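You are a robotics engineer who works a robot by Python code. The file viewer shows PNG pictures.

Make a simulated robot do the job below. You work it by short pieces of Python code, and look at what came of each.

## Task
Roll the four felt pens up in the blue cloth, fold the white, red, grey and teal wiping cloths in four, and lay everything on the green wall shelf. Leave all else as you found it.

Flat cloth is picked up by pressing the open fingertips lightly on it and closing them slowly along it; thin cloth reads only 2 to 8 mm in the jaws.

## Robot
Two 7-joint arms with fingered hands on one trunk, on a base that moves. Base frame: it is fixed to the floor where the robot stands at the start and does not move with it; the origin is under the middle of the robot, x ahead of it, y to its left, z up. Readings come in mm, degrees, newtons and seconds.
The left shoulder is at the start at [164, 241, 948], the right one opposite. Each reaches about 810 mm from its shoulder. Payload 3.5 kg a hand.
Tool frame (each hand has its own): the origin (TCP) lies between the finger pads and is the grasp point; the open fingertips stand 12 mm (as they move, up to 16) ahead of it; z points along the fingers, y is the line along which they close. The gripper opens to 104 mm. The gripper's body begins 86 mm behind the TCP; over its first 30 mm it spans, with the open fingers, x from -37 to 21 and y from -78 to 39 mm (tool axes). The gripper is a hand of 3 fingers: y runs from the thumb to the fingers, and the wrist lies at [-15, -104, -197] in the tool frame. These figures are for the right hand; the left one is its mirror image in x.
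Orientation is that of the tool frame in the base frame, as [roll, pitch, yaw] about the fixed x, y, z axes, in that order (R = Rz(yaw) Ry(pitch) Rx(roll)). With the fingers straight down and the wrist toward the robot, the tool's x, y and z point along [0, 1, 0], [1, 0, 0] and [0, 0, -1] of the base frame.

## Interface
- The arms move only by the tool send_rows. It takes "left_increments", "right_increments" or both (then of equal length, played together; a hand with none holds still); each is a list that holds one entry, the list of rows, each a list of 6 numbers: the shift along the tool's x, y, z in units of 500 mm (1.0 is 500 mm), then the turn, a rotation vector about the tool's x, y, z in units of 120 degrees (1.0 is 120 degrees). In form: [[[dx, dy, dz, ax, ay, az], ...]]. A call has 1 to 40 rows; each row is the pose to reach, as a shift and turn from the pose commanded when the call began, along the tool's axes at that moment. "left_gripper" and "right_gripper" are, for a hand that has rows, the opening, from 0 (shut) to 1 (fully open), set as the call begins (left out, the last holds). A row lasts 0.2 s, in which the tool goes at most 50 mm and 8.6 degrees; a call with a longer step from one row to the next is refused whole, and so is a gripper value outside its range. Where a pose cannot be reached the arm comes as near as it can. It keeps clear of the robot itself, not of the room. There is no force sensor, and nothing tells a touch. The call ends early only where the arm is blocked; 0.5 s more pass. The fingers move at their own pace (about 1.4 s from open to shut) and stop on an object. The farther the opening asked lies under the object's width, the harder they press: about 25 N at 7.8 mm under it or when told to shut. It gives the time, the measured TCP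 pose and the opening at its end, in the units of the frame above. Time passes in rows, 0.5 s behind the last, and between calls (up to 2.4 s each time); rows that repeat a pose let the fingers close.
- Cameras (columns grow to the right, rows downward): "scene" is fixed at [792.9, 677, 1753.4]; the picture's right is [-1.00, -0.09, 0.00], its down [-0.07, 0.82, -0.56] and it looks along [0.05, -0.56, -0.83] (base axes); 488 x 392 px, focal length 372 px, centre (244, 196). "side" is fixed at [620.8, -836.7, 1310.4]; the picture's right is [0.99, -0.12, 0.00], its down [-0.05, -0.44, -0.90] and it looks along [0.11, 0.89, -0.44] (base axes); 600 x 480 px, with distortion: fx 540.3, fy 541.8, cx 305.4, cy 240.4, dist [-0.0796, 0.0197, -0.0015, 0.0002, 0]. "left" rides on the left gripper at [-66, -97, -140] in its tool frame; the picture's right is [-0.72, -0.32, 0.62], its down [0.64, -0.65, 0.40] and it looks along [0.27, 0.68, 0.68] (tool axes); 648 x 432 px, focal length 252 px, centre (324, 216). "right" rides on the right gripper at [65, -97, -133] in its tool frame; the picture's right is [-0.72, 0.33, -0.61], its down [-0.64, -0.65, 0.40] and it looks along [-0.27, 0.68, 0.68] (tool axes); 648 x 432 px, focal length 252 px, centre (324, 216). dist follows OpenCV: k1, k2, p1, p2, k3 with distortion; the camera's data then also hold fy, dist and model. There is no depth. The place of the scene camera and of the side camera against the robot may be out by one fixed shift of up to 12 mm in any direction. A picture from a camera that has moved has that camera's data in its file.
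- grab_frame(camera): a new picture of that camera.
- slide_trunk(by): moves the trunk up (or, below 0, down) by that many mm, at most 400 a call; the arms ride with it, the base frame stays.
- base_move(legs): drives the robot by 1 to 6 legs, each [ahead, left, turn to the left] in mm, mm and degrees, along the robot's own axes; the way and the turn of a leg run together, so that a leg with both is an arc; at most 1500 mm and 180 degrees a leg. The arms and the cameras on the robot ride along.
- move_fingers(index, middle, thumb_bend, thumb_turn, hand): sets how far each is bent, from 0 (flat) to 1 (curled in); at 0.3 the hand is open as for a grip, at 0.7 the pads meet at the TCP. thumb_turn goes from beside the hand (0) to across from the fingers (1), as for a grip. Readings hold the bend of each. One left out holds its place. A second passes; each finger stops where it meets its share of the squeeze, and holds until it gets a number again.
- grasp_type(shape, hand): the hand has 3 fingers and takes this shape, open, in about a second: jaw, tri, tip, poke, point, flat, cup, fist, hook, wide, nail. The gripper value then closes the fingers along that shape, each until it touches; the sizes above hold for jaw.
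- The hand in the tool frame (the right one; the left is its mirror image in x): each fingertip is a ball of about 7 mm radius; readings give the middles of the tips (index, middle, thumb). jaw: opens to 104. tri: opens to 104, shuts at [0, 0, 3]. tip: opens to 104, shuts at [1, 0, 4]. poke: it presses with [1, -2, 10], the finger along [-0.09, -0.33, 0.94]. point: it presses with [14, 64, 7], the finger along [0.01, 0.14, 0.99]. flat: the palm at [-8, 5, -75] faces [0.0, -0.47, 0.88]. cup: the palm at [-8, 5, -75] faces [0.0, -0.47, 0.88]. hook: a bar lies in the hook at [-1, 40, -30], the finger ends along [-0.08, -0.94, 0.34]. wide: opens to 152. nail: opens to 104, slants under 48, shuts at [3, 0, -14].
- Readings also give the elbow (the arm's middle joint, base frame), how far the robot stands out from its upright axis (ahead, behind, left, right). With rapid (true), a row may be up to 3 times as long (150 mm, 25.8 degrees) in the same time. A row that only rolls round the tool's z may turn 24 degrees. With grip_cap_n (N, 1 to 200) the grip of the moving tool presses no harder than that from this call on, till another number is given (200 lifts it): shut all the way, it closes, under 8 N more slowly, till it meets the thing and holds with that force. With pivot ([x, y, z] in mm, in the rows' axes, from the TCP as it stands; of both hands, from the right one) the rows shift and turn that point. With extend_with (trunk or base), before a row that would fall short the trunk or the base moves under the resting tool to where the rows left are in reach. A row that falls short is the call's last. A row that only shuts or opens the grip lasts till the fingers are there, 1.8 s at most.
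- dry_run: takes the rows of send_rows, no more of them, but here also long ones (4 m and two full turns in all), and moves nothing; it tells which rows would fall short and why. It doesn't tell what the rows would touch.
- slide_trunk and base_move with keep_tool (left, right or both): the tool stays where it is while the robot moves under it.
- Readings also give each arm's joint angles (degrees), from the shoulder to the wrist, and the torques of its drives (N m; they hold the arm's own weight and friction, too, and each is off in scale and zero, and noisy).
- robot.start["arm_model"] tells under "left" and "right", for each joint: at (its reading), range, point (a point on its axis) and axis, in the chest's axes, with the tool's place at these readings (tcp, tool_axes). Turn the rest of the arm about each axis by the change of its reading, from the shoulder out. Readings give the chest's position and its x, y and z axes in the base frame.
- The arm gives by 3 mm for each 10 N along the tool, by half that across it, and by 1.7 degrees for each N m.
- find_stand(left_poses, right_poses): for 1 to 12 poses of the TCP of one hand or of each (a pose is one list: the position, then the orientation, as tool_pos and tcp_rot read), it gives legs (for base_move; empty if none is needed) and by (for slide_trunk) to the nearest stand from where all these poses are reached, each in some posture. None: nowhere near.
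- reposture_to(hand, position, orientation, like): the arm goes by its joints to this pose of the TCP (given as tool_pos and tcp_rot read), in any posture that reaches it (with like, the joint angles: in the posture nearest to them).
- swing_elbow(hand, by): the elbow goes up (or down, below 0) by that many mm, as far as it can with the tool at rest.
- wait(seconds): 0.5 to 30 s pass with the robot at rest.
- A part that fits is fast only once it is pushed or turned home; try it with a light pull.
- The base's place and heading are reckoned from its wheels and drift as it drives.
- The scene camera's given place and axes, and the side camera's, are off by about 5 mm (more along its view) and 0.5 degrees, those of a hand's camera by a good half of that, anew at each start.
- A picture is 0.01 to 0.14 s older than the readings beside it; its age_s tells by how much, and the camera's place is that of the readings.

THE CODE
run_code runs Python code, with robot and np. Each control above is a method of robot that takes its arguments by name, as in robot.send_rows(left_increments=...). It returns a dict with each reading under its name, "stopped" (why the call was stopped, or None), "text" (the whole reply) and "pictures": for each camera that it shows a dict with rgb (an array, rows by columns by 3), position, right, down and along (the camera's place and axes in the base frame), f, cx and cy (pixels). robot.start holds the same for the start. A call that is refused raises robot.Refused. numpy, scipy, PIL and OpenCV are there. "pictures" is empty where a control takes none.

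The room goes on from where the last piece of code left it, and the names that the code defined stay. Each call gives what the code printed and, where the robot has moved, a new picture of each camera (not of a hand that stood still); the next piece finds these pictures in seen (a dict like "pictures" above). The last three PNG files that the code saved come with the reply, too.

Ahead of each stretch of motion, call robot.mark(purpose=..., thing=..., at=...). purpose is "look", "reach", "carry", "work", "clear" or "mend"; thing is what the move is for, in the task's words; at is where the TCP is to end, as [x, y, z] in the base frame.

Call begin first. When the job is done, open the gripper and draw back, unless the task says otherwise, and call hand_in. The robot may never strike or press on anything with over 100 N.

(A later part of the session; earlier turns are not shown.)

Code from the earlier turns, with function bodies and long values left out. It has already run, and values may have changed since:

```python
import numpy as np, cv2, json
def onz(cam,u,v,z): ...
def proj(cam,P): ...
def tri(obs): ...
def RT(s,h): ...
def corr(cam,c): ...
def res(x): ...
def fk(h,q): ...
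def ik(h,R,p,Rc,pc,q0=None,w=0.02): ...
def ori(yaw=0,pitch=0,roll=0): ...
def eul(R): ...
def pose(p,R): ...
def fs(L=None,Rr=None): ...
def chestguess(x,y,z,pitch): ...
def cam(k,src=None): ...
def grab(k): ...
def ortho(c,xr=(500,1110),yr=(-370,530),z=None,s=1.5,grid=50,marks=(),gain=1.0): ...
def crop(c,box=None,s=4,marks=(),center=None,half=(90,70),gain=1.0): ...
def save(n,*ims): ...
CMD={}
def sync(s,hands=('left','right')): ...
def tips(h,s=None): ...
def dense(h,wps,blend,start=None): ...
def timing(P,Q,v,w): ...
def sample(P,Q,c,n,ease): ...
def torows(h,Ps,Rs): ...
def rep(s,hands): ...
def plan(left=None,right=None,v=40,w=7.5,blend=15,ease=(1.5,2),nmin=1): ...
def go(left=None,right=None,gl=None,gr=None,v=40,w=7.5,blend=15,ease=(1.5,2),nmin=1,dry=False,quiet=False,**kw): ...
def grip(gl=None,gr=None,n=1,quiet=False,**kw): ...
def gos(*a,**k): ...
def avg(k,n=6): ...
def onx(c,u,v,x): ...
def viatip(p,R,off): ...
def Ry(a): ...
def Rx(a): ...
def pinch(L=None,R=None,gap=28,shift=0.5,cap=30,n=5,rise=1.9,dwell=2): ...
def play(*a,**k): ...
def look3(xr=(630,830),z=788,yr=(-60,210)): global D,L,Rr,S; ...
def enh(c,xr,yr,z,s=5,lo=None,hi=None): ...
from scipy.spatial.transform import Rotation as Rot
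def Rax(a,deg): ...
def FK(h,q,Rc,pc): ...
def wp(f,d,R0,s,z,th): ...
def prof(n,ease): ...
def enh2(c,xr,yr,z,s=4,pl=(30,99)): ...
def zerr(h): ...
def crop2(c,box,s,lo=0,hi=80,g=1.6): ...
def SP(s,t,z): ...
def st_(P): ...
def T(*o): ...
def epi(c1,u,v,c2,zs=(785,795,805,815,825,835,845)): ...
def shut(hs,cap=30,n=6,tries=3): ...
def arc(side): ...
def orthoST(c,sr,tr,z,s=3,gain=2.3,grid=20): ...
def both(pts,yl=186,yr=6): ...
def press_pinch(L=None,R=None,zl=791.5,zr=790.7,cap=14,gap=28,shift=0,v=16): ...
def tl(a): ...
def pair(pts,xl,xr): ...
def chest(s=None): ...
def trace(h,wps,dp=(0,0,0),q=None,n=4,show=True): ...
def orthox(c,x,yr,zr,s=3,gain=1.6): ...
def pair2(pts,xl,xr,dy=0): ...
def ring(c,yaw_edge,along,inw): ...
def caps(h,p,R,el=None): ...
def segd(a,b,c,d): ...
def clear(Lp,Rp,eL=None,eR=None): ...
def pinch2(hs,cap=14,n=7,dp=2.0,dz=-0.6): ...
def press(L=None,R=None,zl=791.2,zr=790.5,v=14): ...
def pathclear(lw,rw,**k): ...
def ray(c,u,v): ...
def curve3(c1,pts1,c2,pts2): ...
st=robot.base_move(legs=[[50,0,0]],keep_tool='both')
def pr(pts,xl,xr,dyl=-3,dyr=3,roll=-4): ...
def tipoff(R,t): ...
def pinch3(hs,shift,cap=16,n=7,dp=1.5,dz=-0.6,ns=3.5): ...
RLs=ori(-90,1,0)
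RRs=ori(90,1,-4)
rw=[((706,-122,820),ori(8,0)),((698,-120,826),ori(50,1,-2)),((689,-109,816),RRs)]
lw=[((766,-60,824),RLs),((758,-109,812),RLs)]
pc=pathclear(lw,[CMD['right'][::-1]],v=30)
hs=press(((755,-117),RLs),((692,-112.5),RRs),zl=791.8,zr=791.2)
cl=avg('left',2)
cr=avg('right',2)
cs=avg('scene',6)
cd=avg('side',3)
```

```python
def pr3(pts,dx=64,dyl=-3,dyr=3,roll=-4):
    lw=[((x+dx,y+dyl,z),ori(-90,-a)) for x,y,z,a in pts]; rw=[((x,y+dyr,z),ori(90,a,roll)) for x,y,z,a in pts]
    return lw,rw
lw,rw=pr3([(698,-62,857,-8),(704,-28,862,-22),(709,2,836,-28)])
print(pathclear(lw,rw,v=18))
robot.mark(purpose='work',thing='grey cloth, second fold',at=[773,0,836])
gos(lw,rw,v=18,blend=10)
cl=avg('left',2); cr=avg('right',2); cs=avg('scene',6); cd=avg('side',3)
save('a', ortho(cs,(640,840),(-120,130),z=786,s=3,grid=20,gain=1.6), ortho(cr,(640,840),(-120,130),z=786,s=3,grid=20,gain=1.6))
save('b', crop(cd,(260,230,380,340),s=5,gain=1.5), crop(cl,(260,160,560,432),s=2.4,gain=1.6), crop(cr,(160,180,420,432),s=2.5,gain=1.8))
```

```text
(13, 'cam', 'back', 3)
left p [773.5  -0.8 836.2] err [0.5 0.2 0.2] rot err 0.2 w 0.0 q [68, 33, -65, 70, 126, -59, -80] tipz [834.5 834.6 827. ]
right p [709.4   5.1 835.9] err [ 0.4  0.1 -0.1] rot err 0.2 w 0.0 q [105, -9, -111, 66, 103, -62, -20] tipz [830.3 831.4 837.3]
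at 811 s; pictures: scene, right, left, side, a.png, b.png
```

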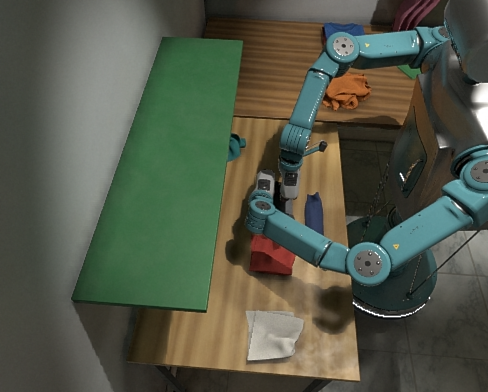

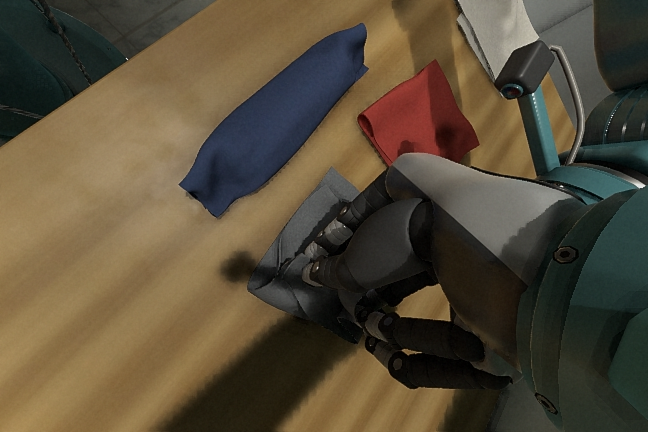

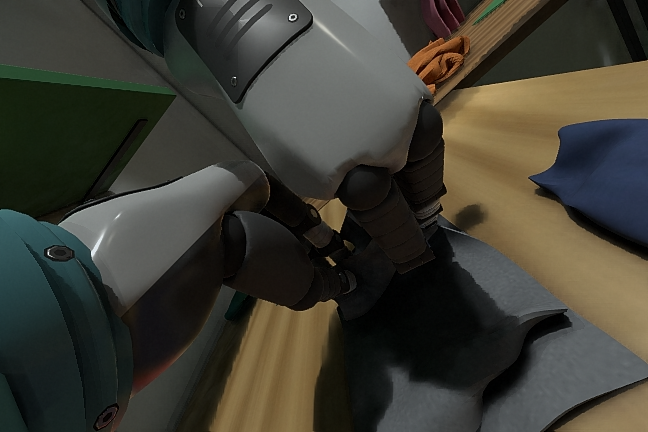

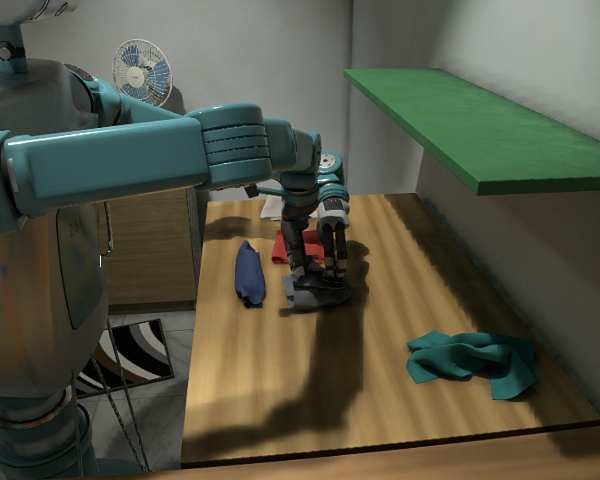

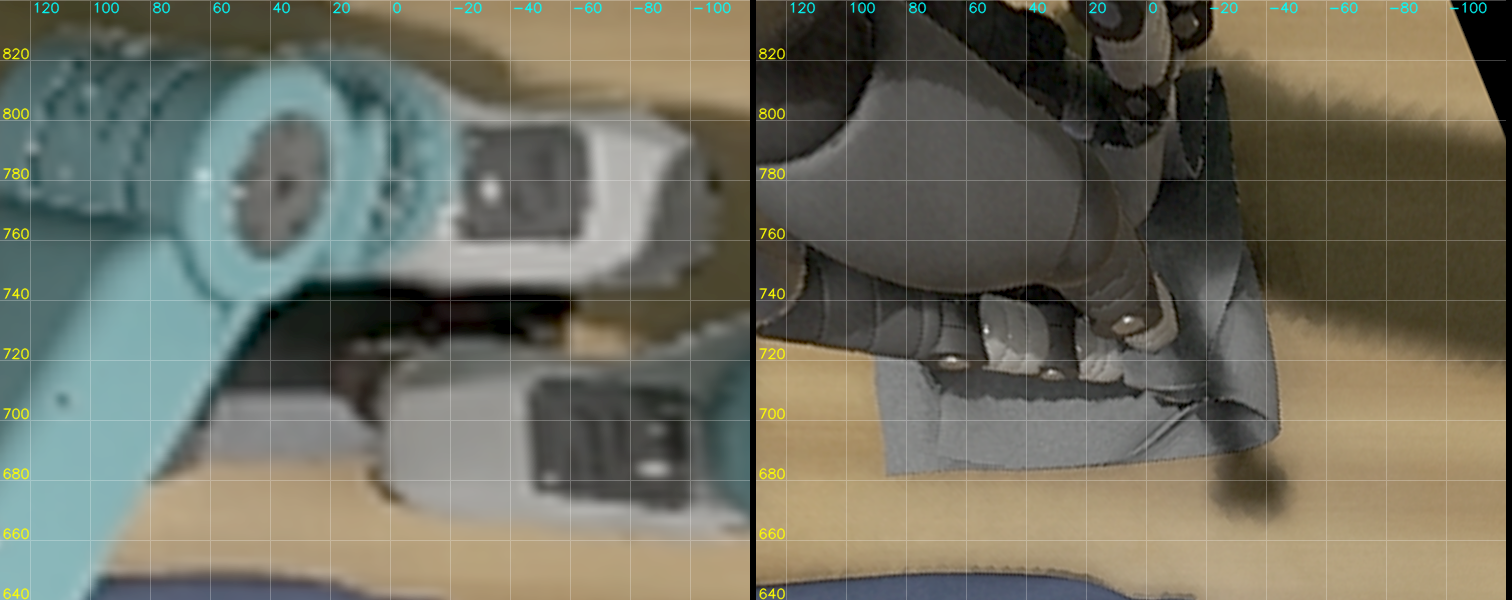

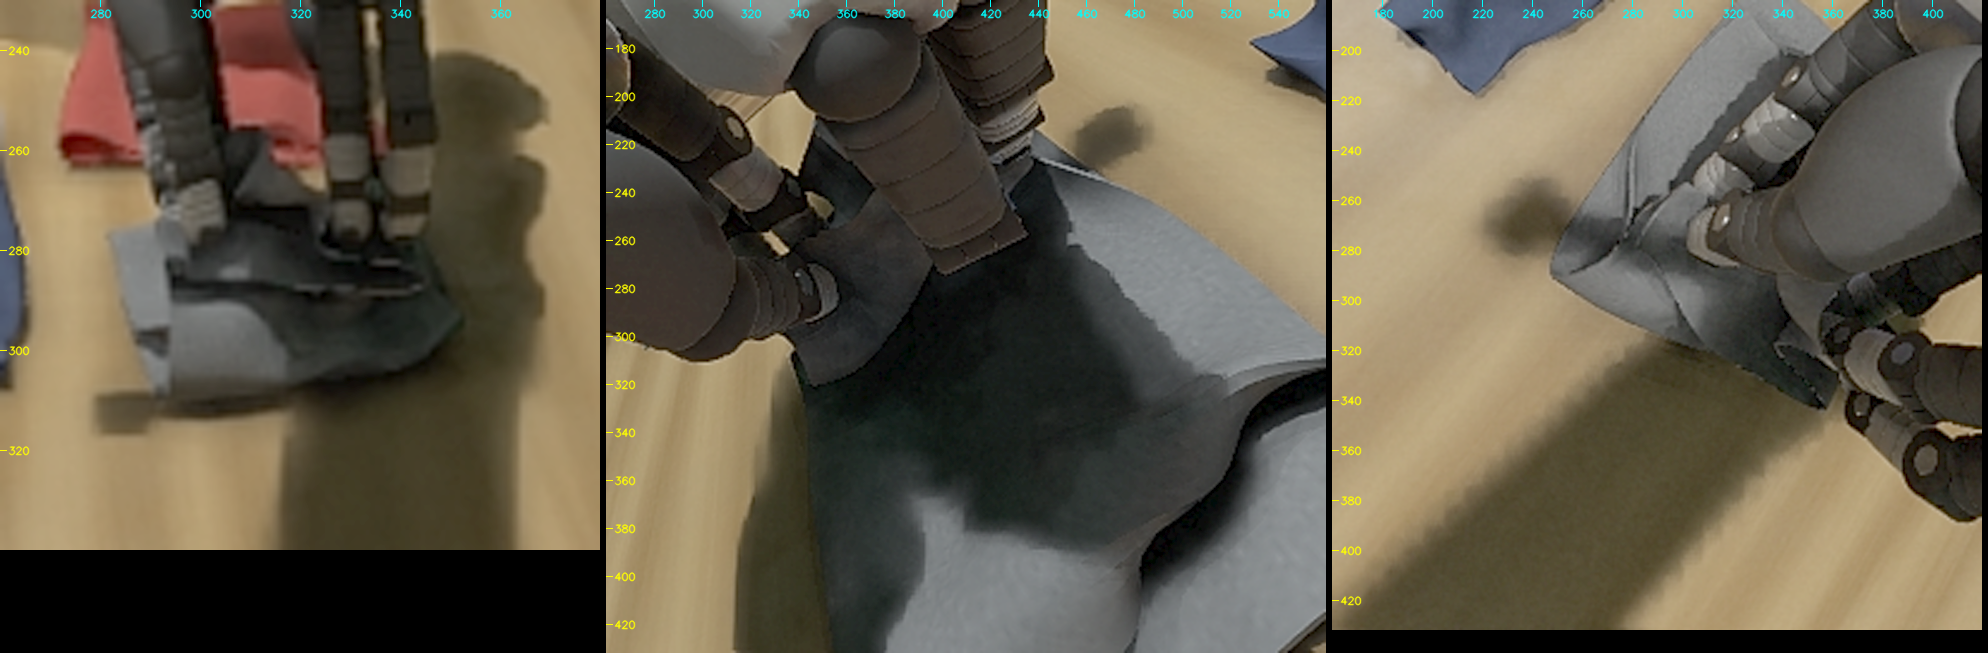

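```python
lw,rw=pr3([(709,24,820,-28),(709,41,804,-22)],dyl=-5,dyr=3)
print(pathclear(lw,rw,v=14))
gos(lw,rw,v=14,blend=10)
print(zerr('left'),zerr('right'))
cl=avg('left',2); cr=avg('right',2); cs=avg('scene',6); cd=avg('side',3)
save('a', ortho(cl,(640,840),(-120,130),z=786,s=3,grid=20,gain=1.6), ortho(cr,(640,840),(-120,130),z=786,s=3,grid=20,gain=1.6))
save('b', crop(cd,(260,230,380,340),s=5,gain=1.5), crop(cl,(260,160,560,432),s=2.4,gain=1.6), crop(cr,(160,180,420,432),s=2.5,gain=1.8))
```

```text
(11, 'cam', 'back', 3)
left p [772.9  35.9 803.7] err [-0.1 -0.1 -0.3] rot err 0.2 w 0.0 q [68, 35, -67, 68, 123, -61, -81] tipz [801.6 801.5 795.4]
right p [709.3  44.3 804.4] err [0.3 0.3 0.4] rot err 0.3 w 0.0 q [94, -11, -102, 60, 90, -62, -21] tipz [799.  800.1 804.6]
-0.2999999999999545 0.39999999999997726
at 813 s; pictures: scene, right, left, side, a.png, b.png
```

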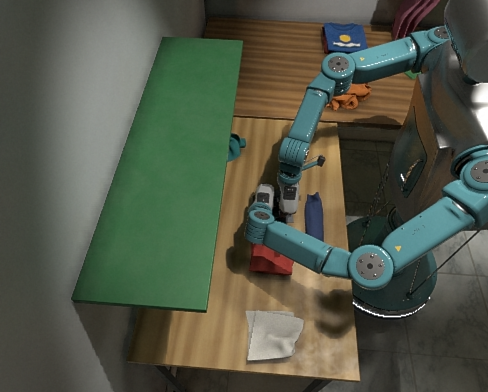

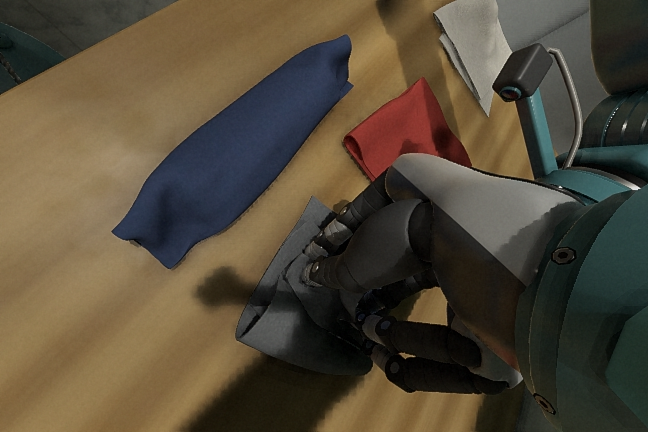

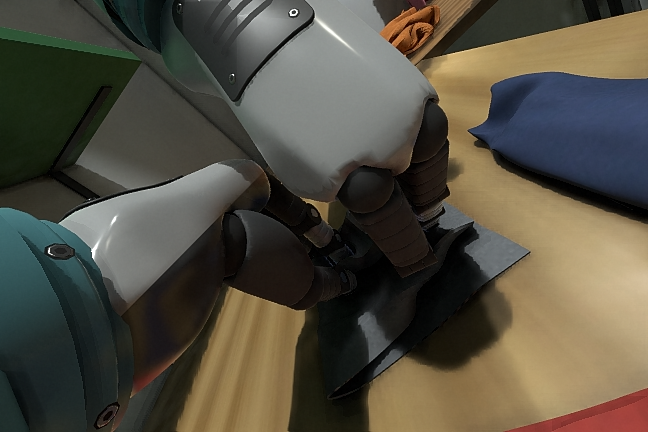

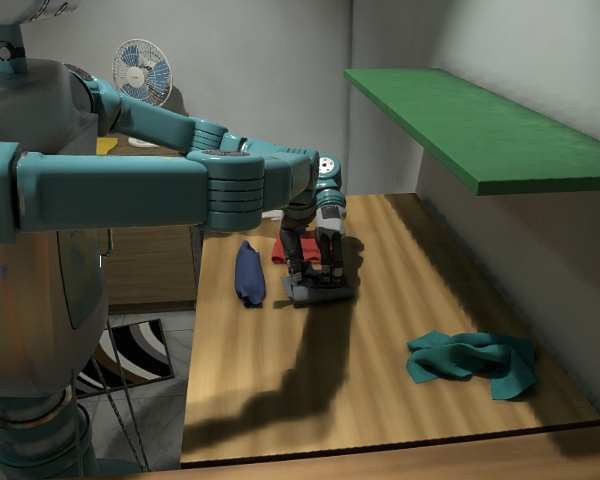

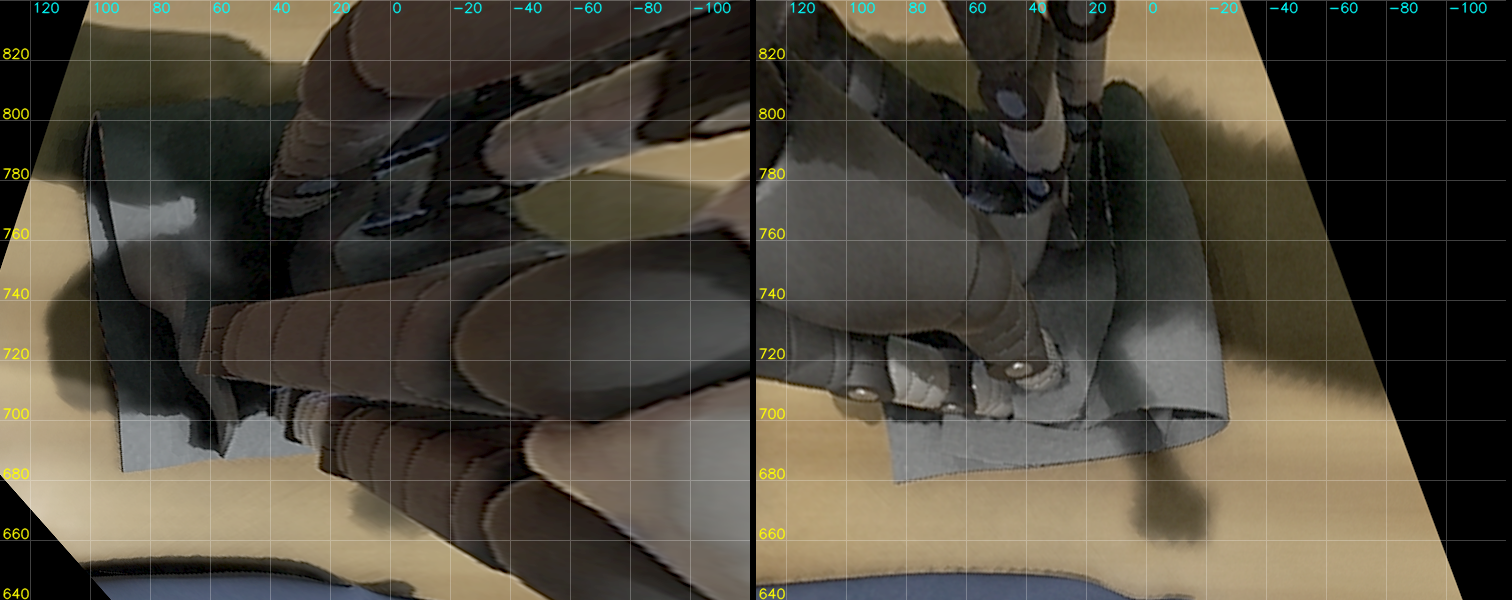

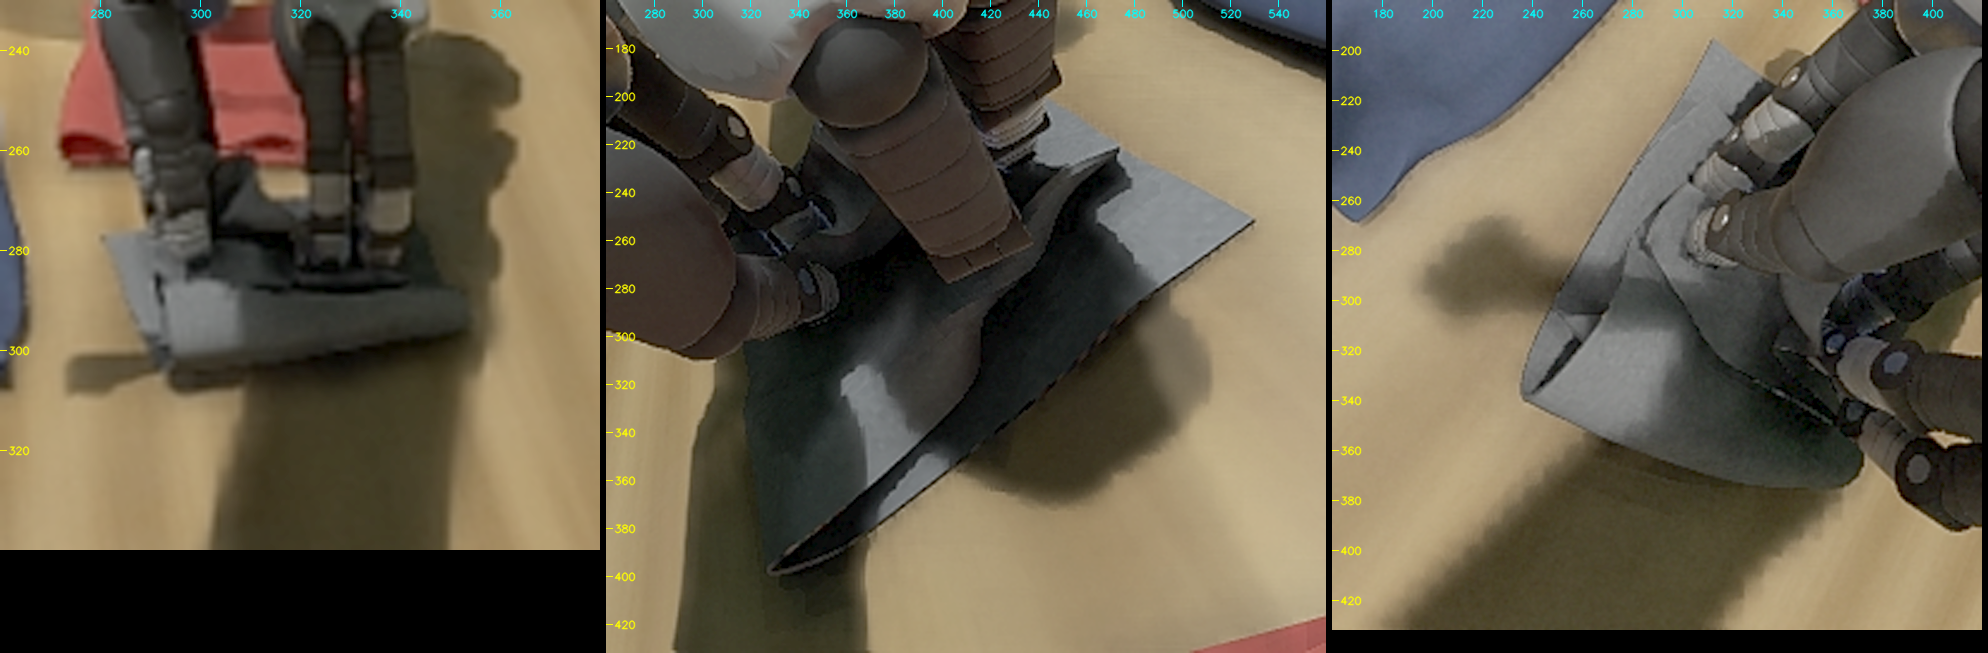

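```python
robot.mark(purpose='clear',thing='grey cloth, second fold',at=[773,50,806])
lw,rw=pr3([(709,50,806,-4)],dyl=-4,dyr=3)
gos(lw,rw,gl=50,gr=50,nmin=4)
cl=avg('left',2); cr=avg('right',2); cs=avg('scene',6); cd=avg('side',3)
save('a', ortho(cl,(640,840),(-120,130),z=786,s=3,grid=20,gain=1.6), ortho(cr,(640,840),(-120,130),z=786,s=3,grid=20,gain=1.6))
save('b', crop(cd,(260,230,380,340),s=5,gain=1.5), crop(cl,(260,160,560,432),s=2.4,gain=1.8), crop(cr,(160,180,420,432),s=2.5,gain=1.8))
```

```text
left p [773.   46.  806.3] err [0.  0.  0.3] rot err 0.2 w 50.1 q [78, 35, -77, 75, 108, -61, -62] tipz [804.6 804.4 800.7]
right p [709.3  53.2 806.3] err [0.3 0.2 0.3] rot err 0.1 w 49.8 q [84, 1, -90, 73, 83, -52, -22] tipz [799.2 801.2 805.9]
at 814 s; pictures: scene, right, left, side, a.png, b.png
```

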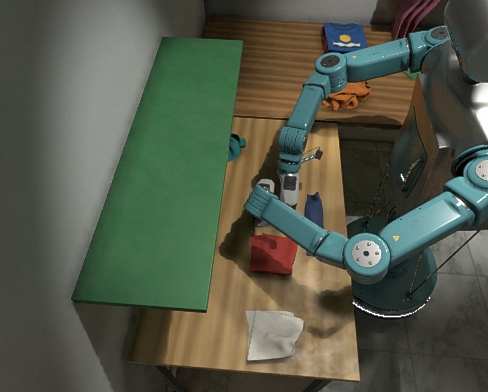

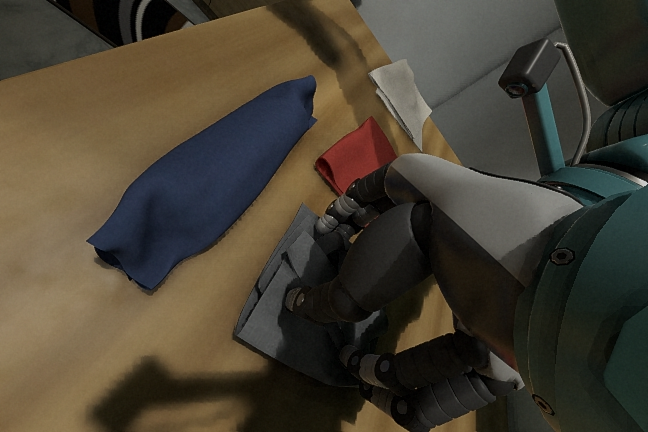

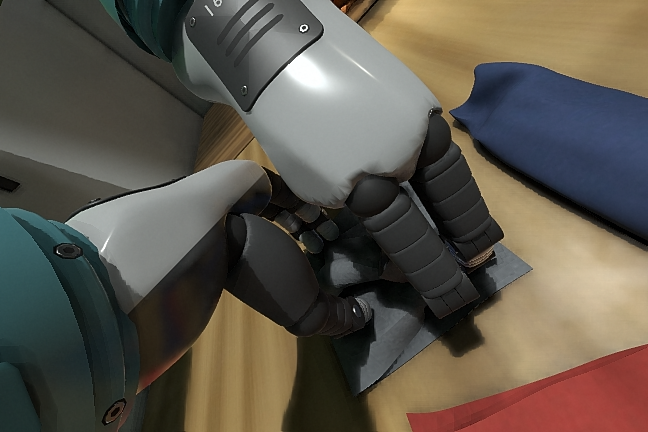

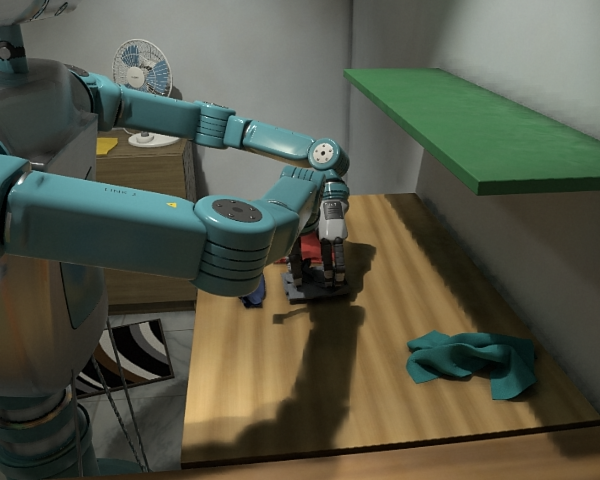

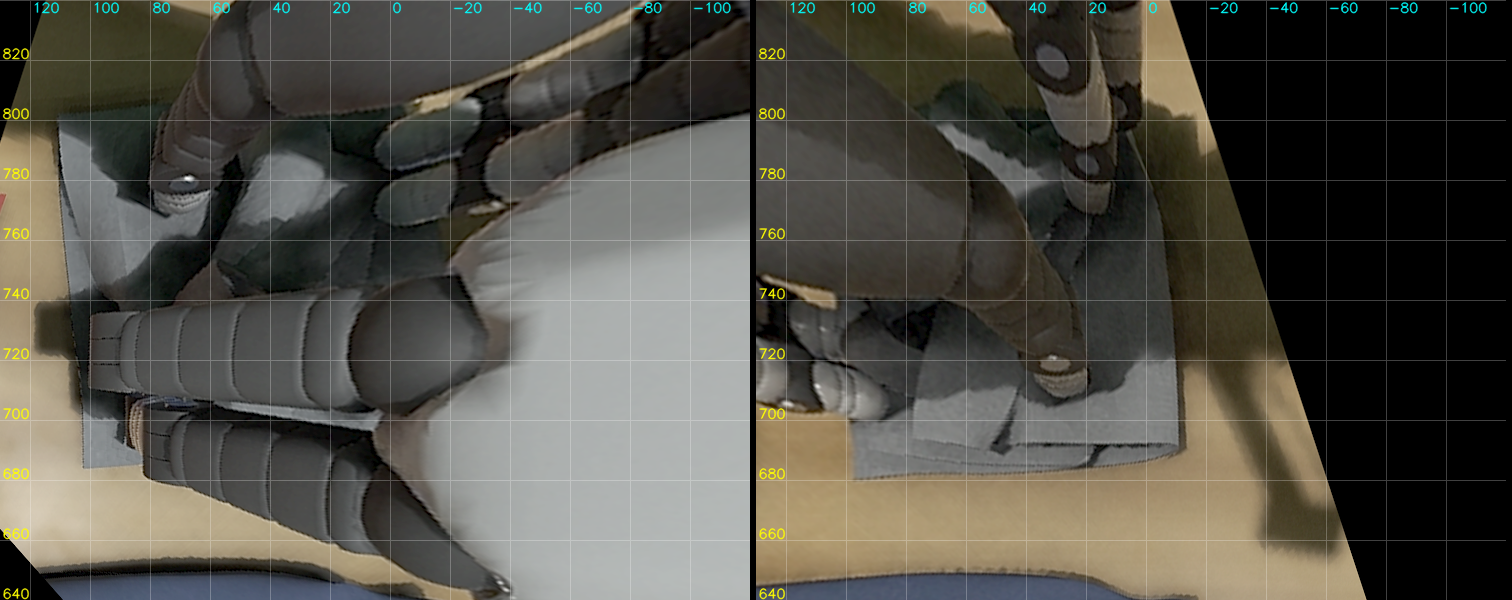

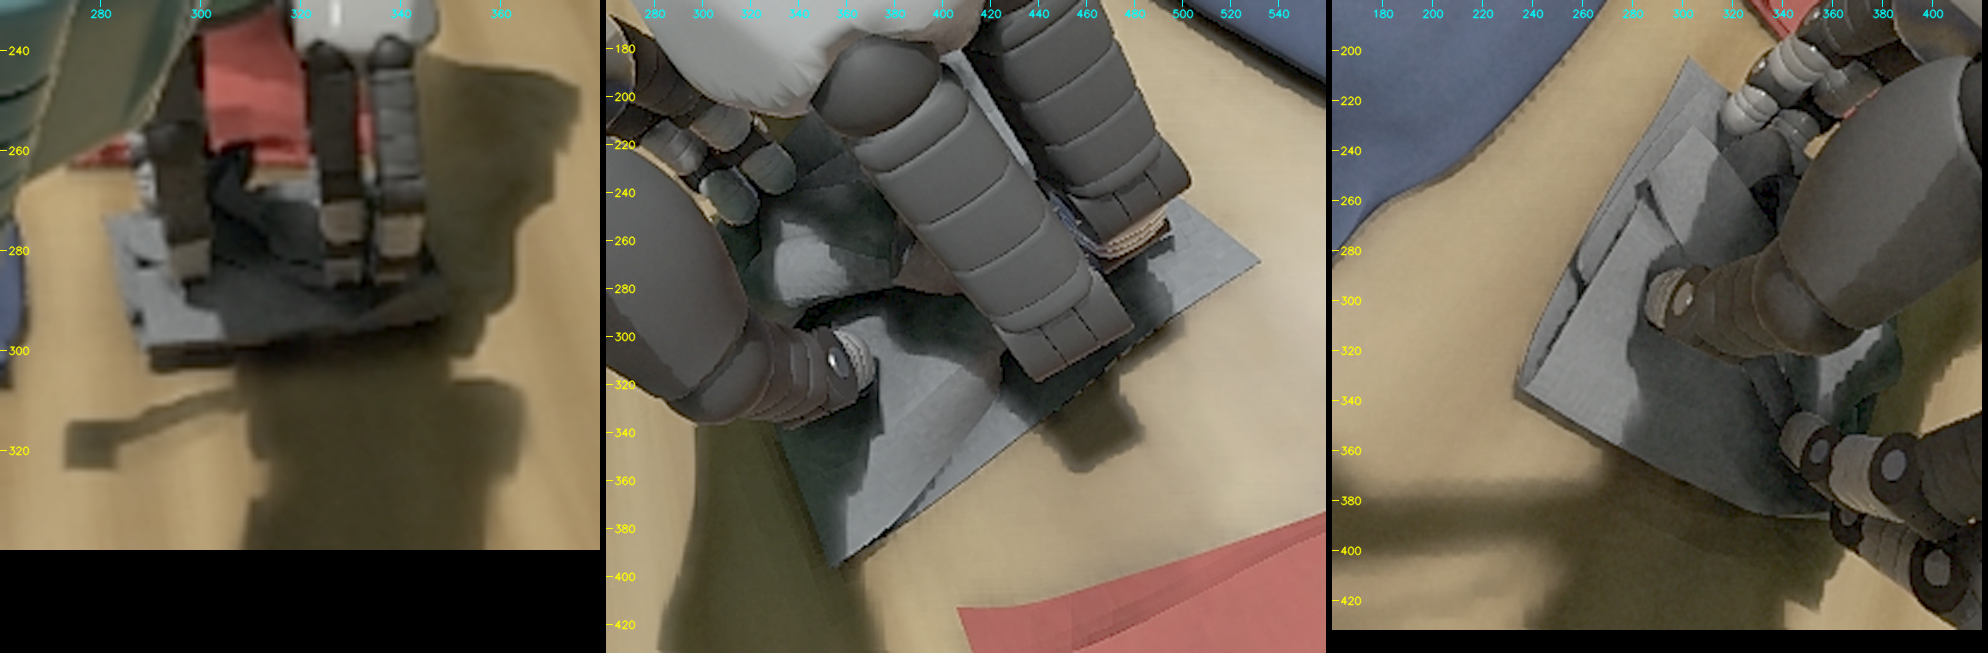

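```python
lw=[((773,46,835),ori(-90,3)),((778,85,862),ori(-80,3))]
rw=[((709,53,835),ori(90,-3,-4)),((705,-5,858),ori(80,3,-4))]
pc=pathclear(lw,rw,v=25); print(pc); assert pc[0]>=8
gos(lw,rw,v=25,blend=8)
cl=avg('left',3); cr=avg('right',3); cs=avg('scene',6); cd=avg('side',4)
save('a', ortho(cl,(650,830),(-50,140),z=790,s=4,grid=20,gain=1.8), ortho(cr,(650,830),(-50,140),z=790,s=4,grid=20,gain=1.8))
save('b', crop(cd,(270,250,370,320),s=7,gain=1.7), crop(cl,center=(745,50,790),half=(90,80),s=3.5,gain=1.8), crop(cr,center=(745,50,790),half=(90,80),s=3.5,gain=1.8))
```

```text
(13, 'cam', 'back', 0)
left p [778.6  84.9 861.5] err [ 0.6 -0.1 -0.5] rot err 0.2 w 49.8 q [84, 43, -78, 84, 107, -60, -49] tipz [859.2 859.1 856.5]
right p [705.6  -5.1 858. ] err [ 0.6 -0.1  0. ] rot err 0.3 w 49.8 q [86, 19, -86, 96, 74, -50, -4] tipz [855.  857.  853.4]
at 816 s; pictures: scene, right, left, side, a.png, b.png
```

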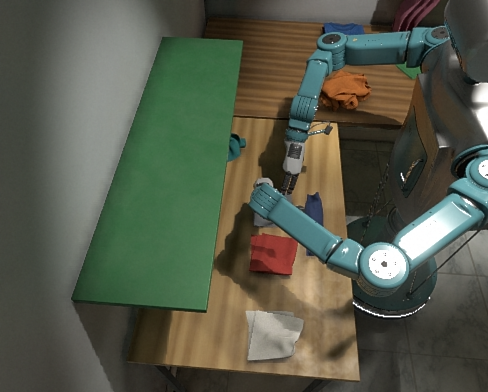

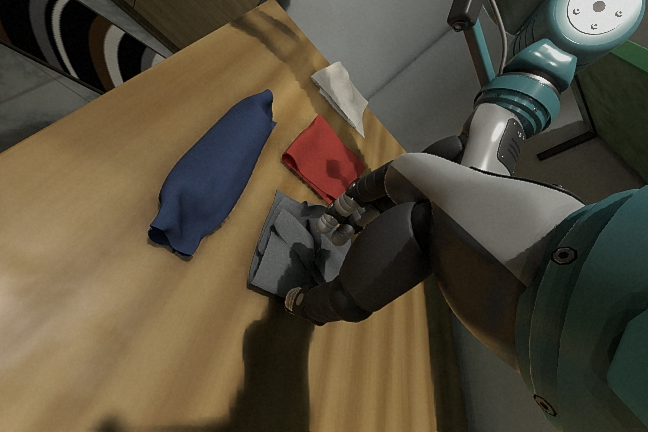

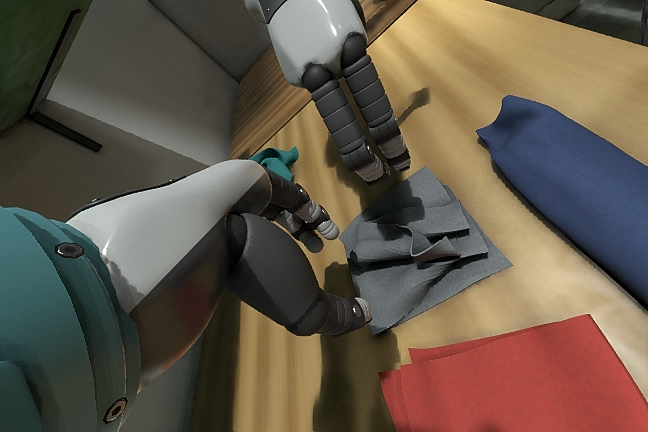

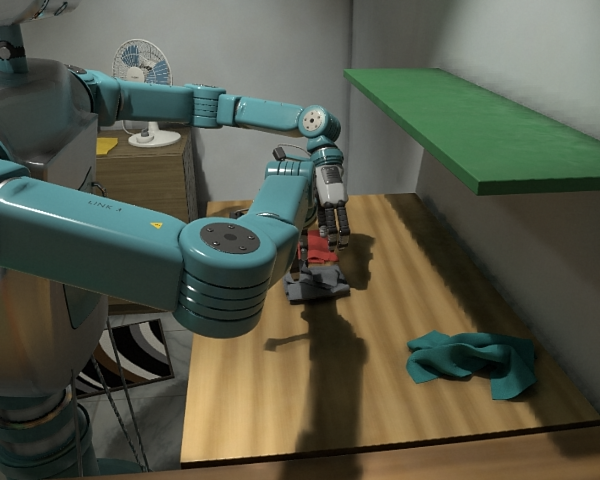

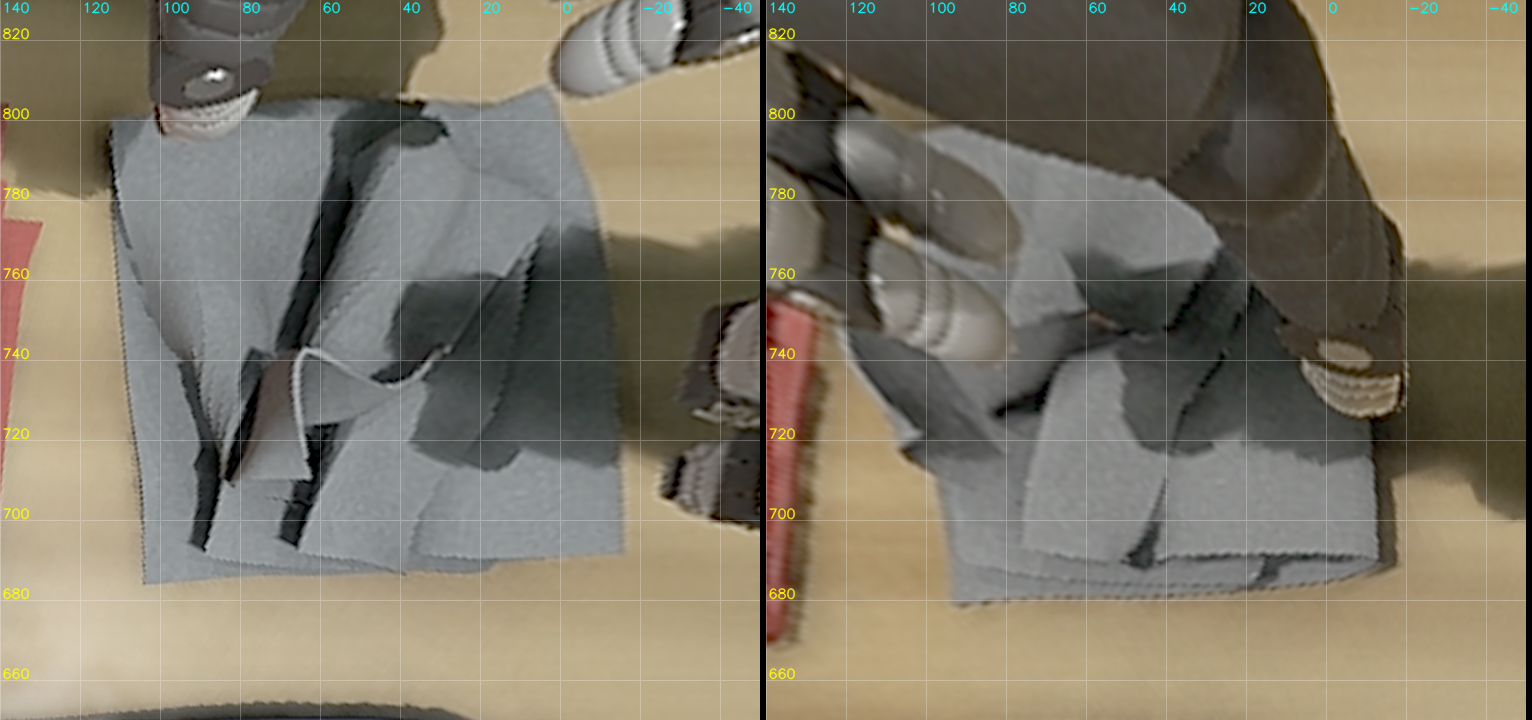

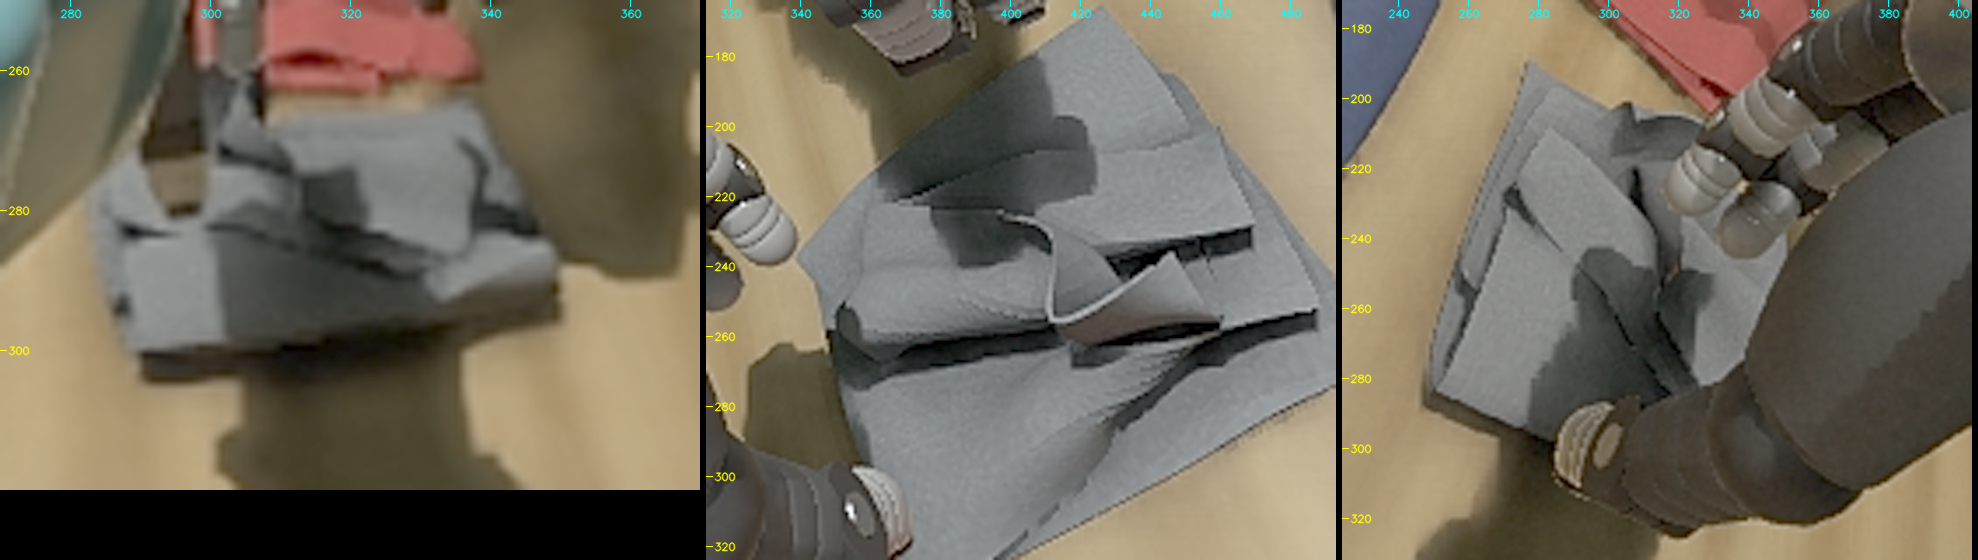

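```python
RL=ori(-90,-8,0); RR=ori(90,6.5,-3)
lw=[((772,45,835),ori(-90,-4)),((771,21,812),RL),((771,21,799),RL)]
rw=[((704,12,838),ori(88,5,-3)),((704,18,812),RR),((704,18,799),RR)]
pc=pathclear(lw,rw,v=20); print(pc); assert pc[0]>=8
robot.mark(purpose='mend',thing='grey cloth, margin turned back',at=[704,18,799])
gos(lw[:2],rw[:2],gl=15,gr=25,v=22,blend=8)
gos(lw[2:],rw[2:],v=8)
print(zerr('left'),zerr('right'),tips('left'),tips('right'))
cl=avg('left',2); cr=avg('right',2); cd=avg('side',3)
save('b', crop(cd,(270,250,370,320),s=7,gain=1.7), crop(cl,(260,160,520,400),s=2.5,gain=1.8), crop(cr,(200,160,440,400),s=2.5,gain=1.8))
```

```text
(16, 'back', 'back', 4)
left p [770.7  20.7 811.7] err [-0.3 -0.3 -0.3] rot err 0.2 w 13.4 q [86, 28, -86, 76, 99, -63, -48] tipz [805.8 805.4 810.7]
right p [703.9  17.9 811.8] err [-0.1 -0.1 -0.2] rot err 0.3 w 25.5 q [80, 14, -87, 85, 86, -45, -27] tipz [809.9 810.8 808.1]
left p [770.9  20.5 799.3] err [-0.1 -0.5  0.3] rot err 0.3 w 14.8 q [84, 28, -86, 75, 99, -62, -49] tipz [793.5 792.9 798.5]
right p [704.   18.2 798.8] err [ 0.   0.2 -0.2] rot err 0.3 w 24.4 q [79, 14, -87, 83, 85, -44, -28] tipz [796.8 797.2 794. ]
0.2999999999999545 -0.20000000000004547 [[765.1   7.4 793.5]
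 [782.1   6.  792.9]
 [770.4  37.  798.5]] [[698.9  38.7 796.8]
 [716.2  38.6 797.2]
 [704.1  -2.  794. ]]
at 818 s; pictures: scene, right, left, side, b.png
```

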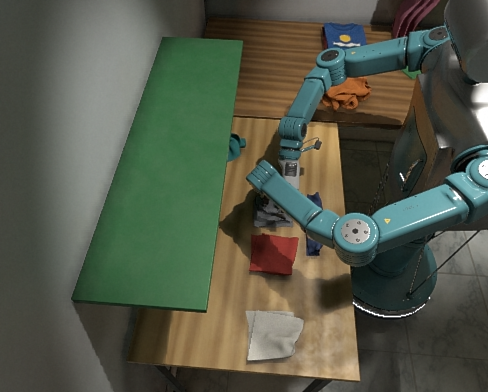

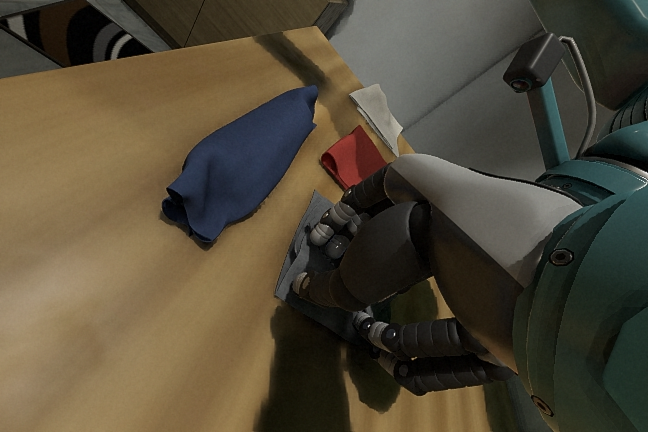

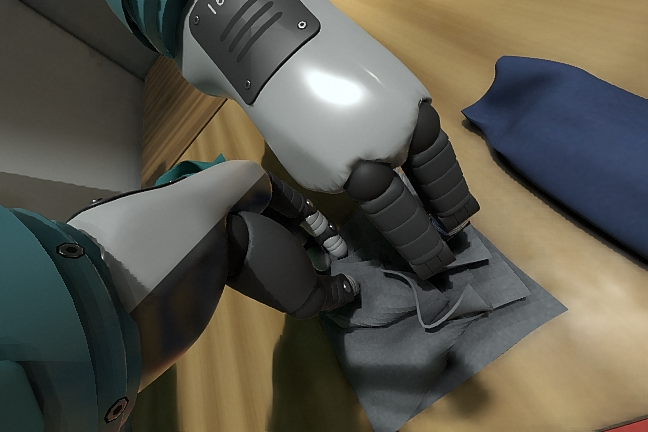

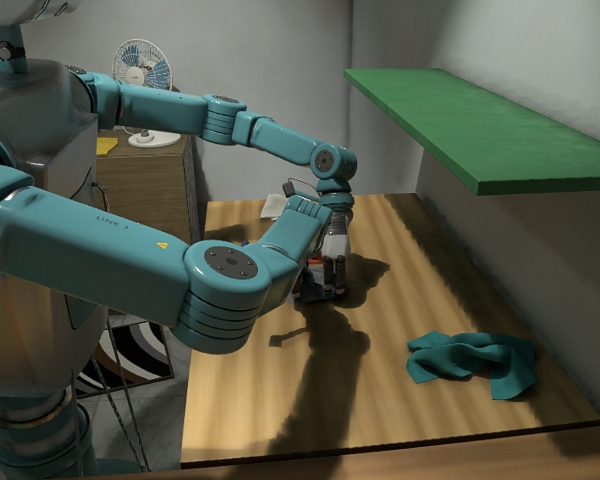

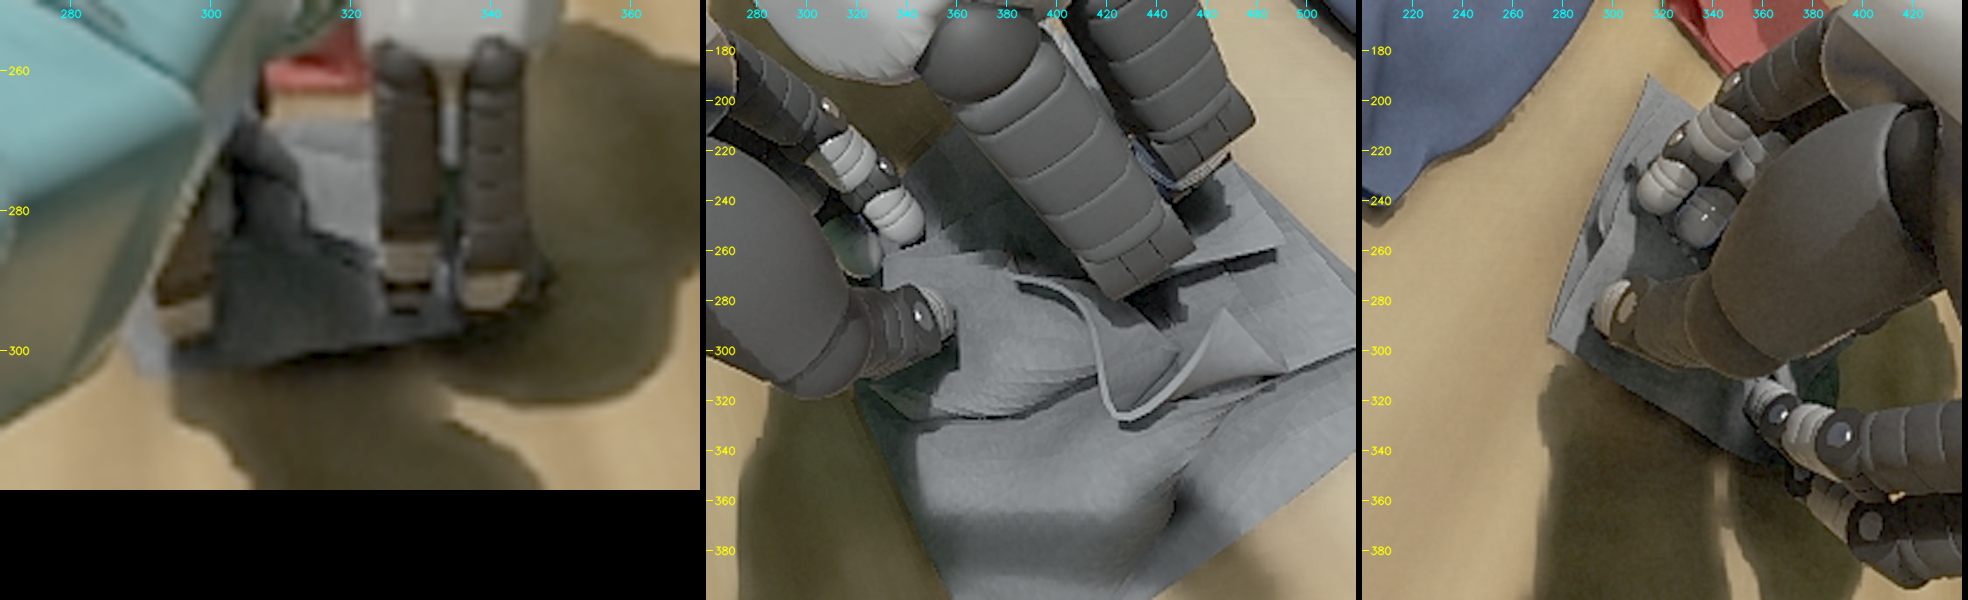

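```python
gos([((771,21,796.3),RL)],[((704,18,795.4),RR)],v=8)
print(zerr('left'),zerr('right'))
tr={}
for h,(p1,R1) in {'left':((771,54,797.0),ori(-90,-3,0)),'right':((704,46,796.2),ori(90,2.6,-3))}.items():
    R0,p0=CMD[h]; t=np.clip(np.arange(7)/4.3,0,1)
    rv=Rot.from_matrix(R0.T@R1).as_rotvec()
    tr[h]=(np.array([p0+(np.array(p1)-p0)*a for a in t]),np.array([R0@Rot.from_rotvec(rv*a).as_matrix() for a in t]))
play(tr,{'left':80,'right':80},quiet=True)
print(st['left_gripper_width'],st['right_gripper_width'],zerr('left'),zerr('right'),tips('left'),tips('right'))
cl=avg('left',2); cr=avg('right',2); cd=avg('side',3)
save('b', crop(cd,(270,250,370,320),s=7,gain=1.7), crop(cl,(260,160,520,400),s=2.5,gain=1.8), crop(cr,(200,160,440,400),s=2.5,gain=1.8))
```

```text
left p [770.9  20.1 797.8] err [-0.1 -0.9  1.5] rot err 0.3 w 14.8 q [84, 28, -86, 74, 99, -62, -50] tipz [792. 792. 797.]
right p [703.8  18.2 796.1] err [-0.2  0.2  0.7] rot err 0.3 w 24.4 q [78, 14, -87, 83, 85, -44, -29] tipz [794.  795.5 790.9]
1.5 0.7000000000000455
51.8 67.2 0.0 -0.3000000000000682 [[764.9  20.9 791.4]
 [781.7  17.7 791. ]
 [770.8  84.8 795.4]] [[697.7  83.2 793.2]
 [715.4  86.2 794.1]
 [704.    2.8 790.6]]
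at 822 s; pictures: scene, right, left, side, b.png
```

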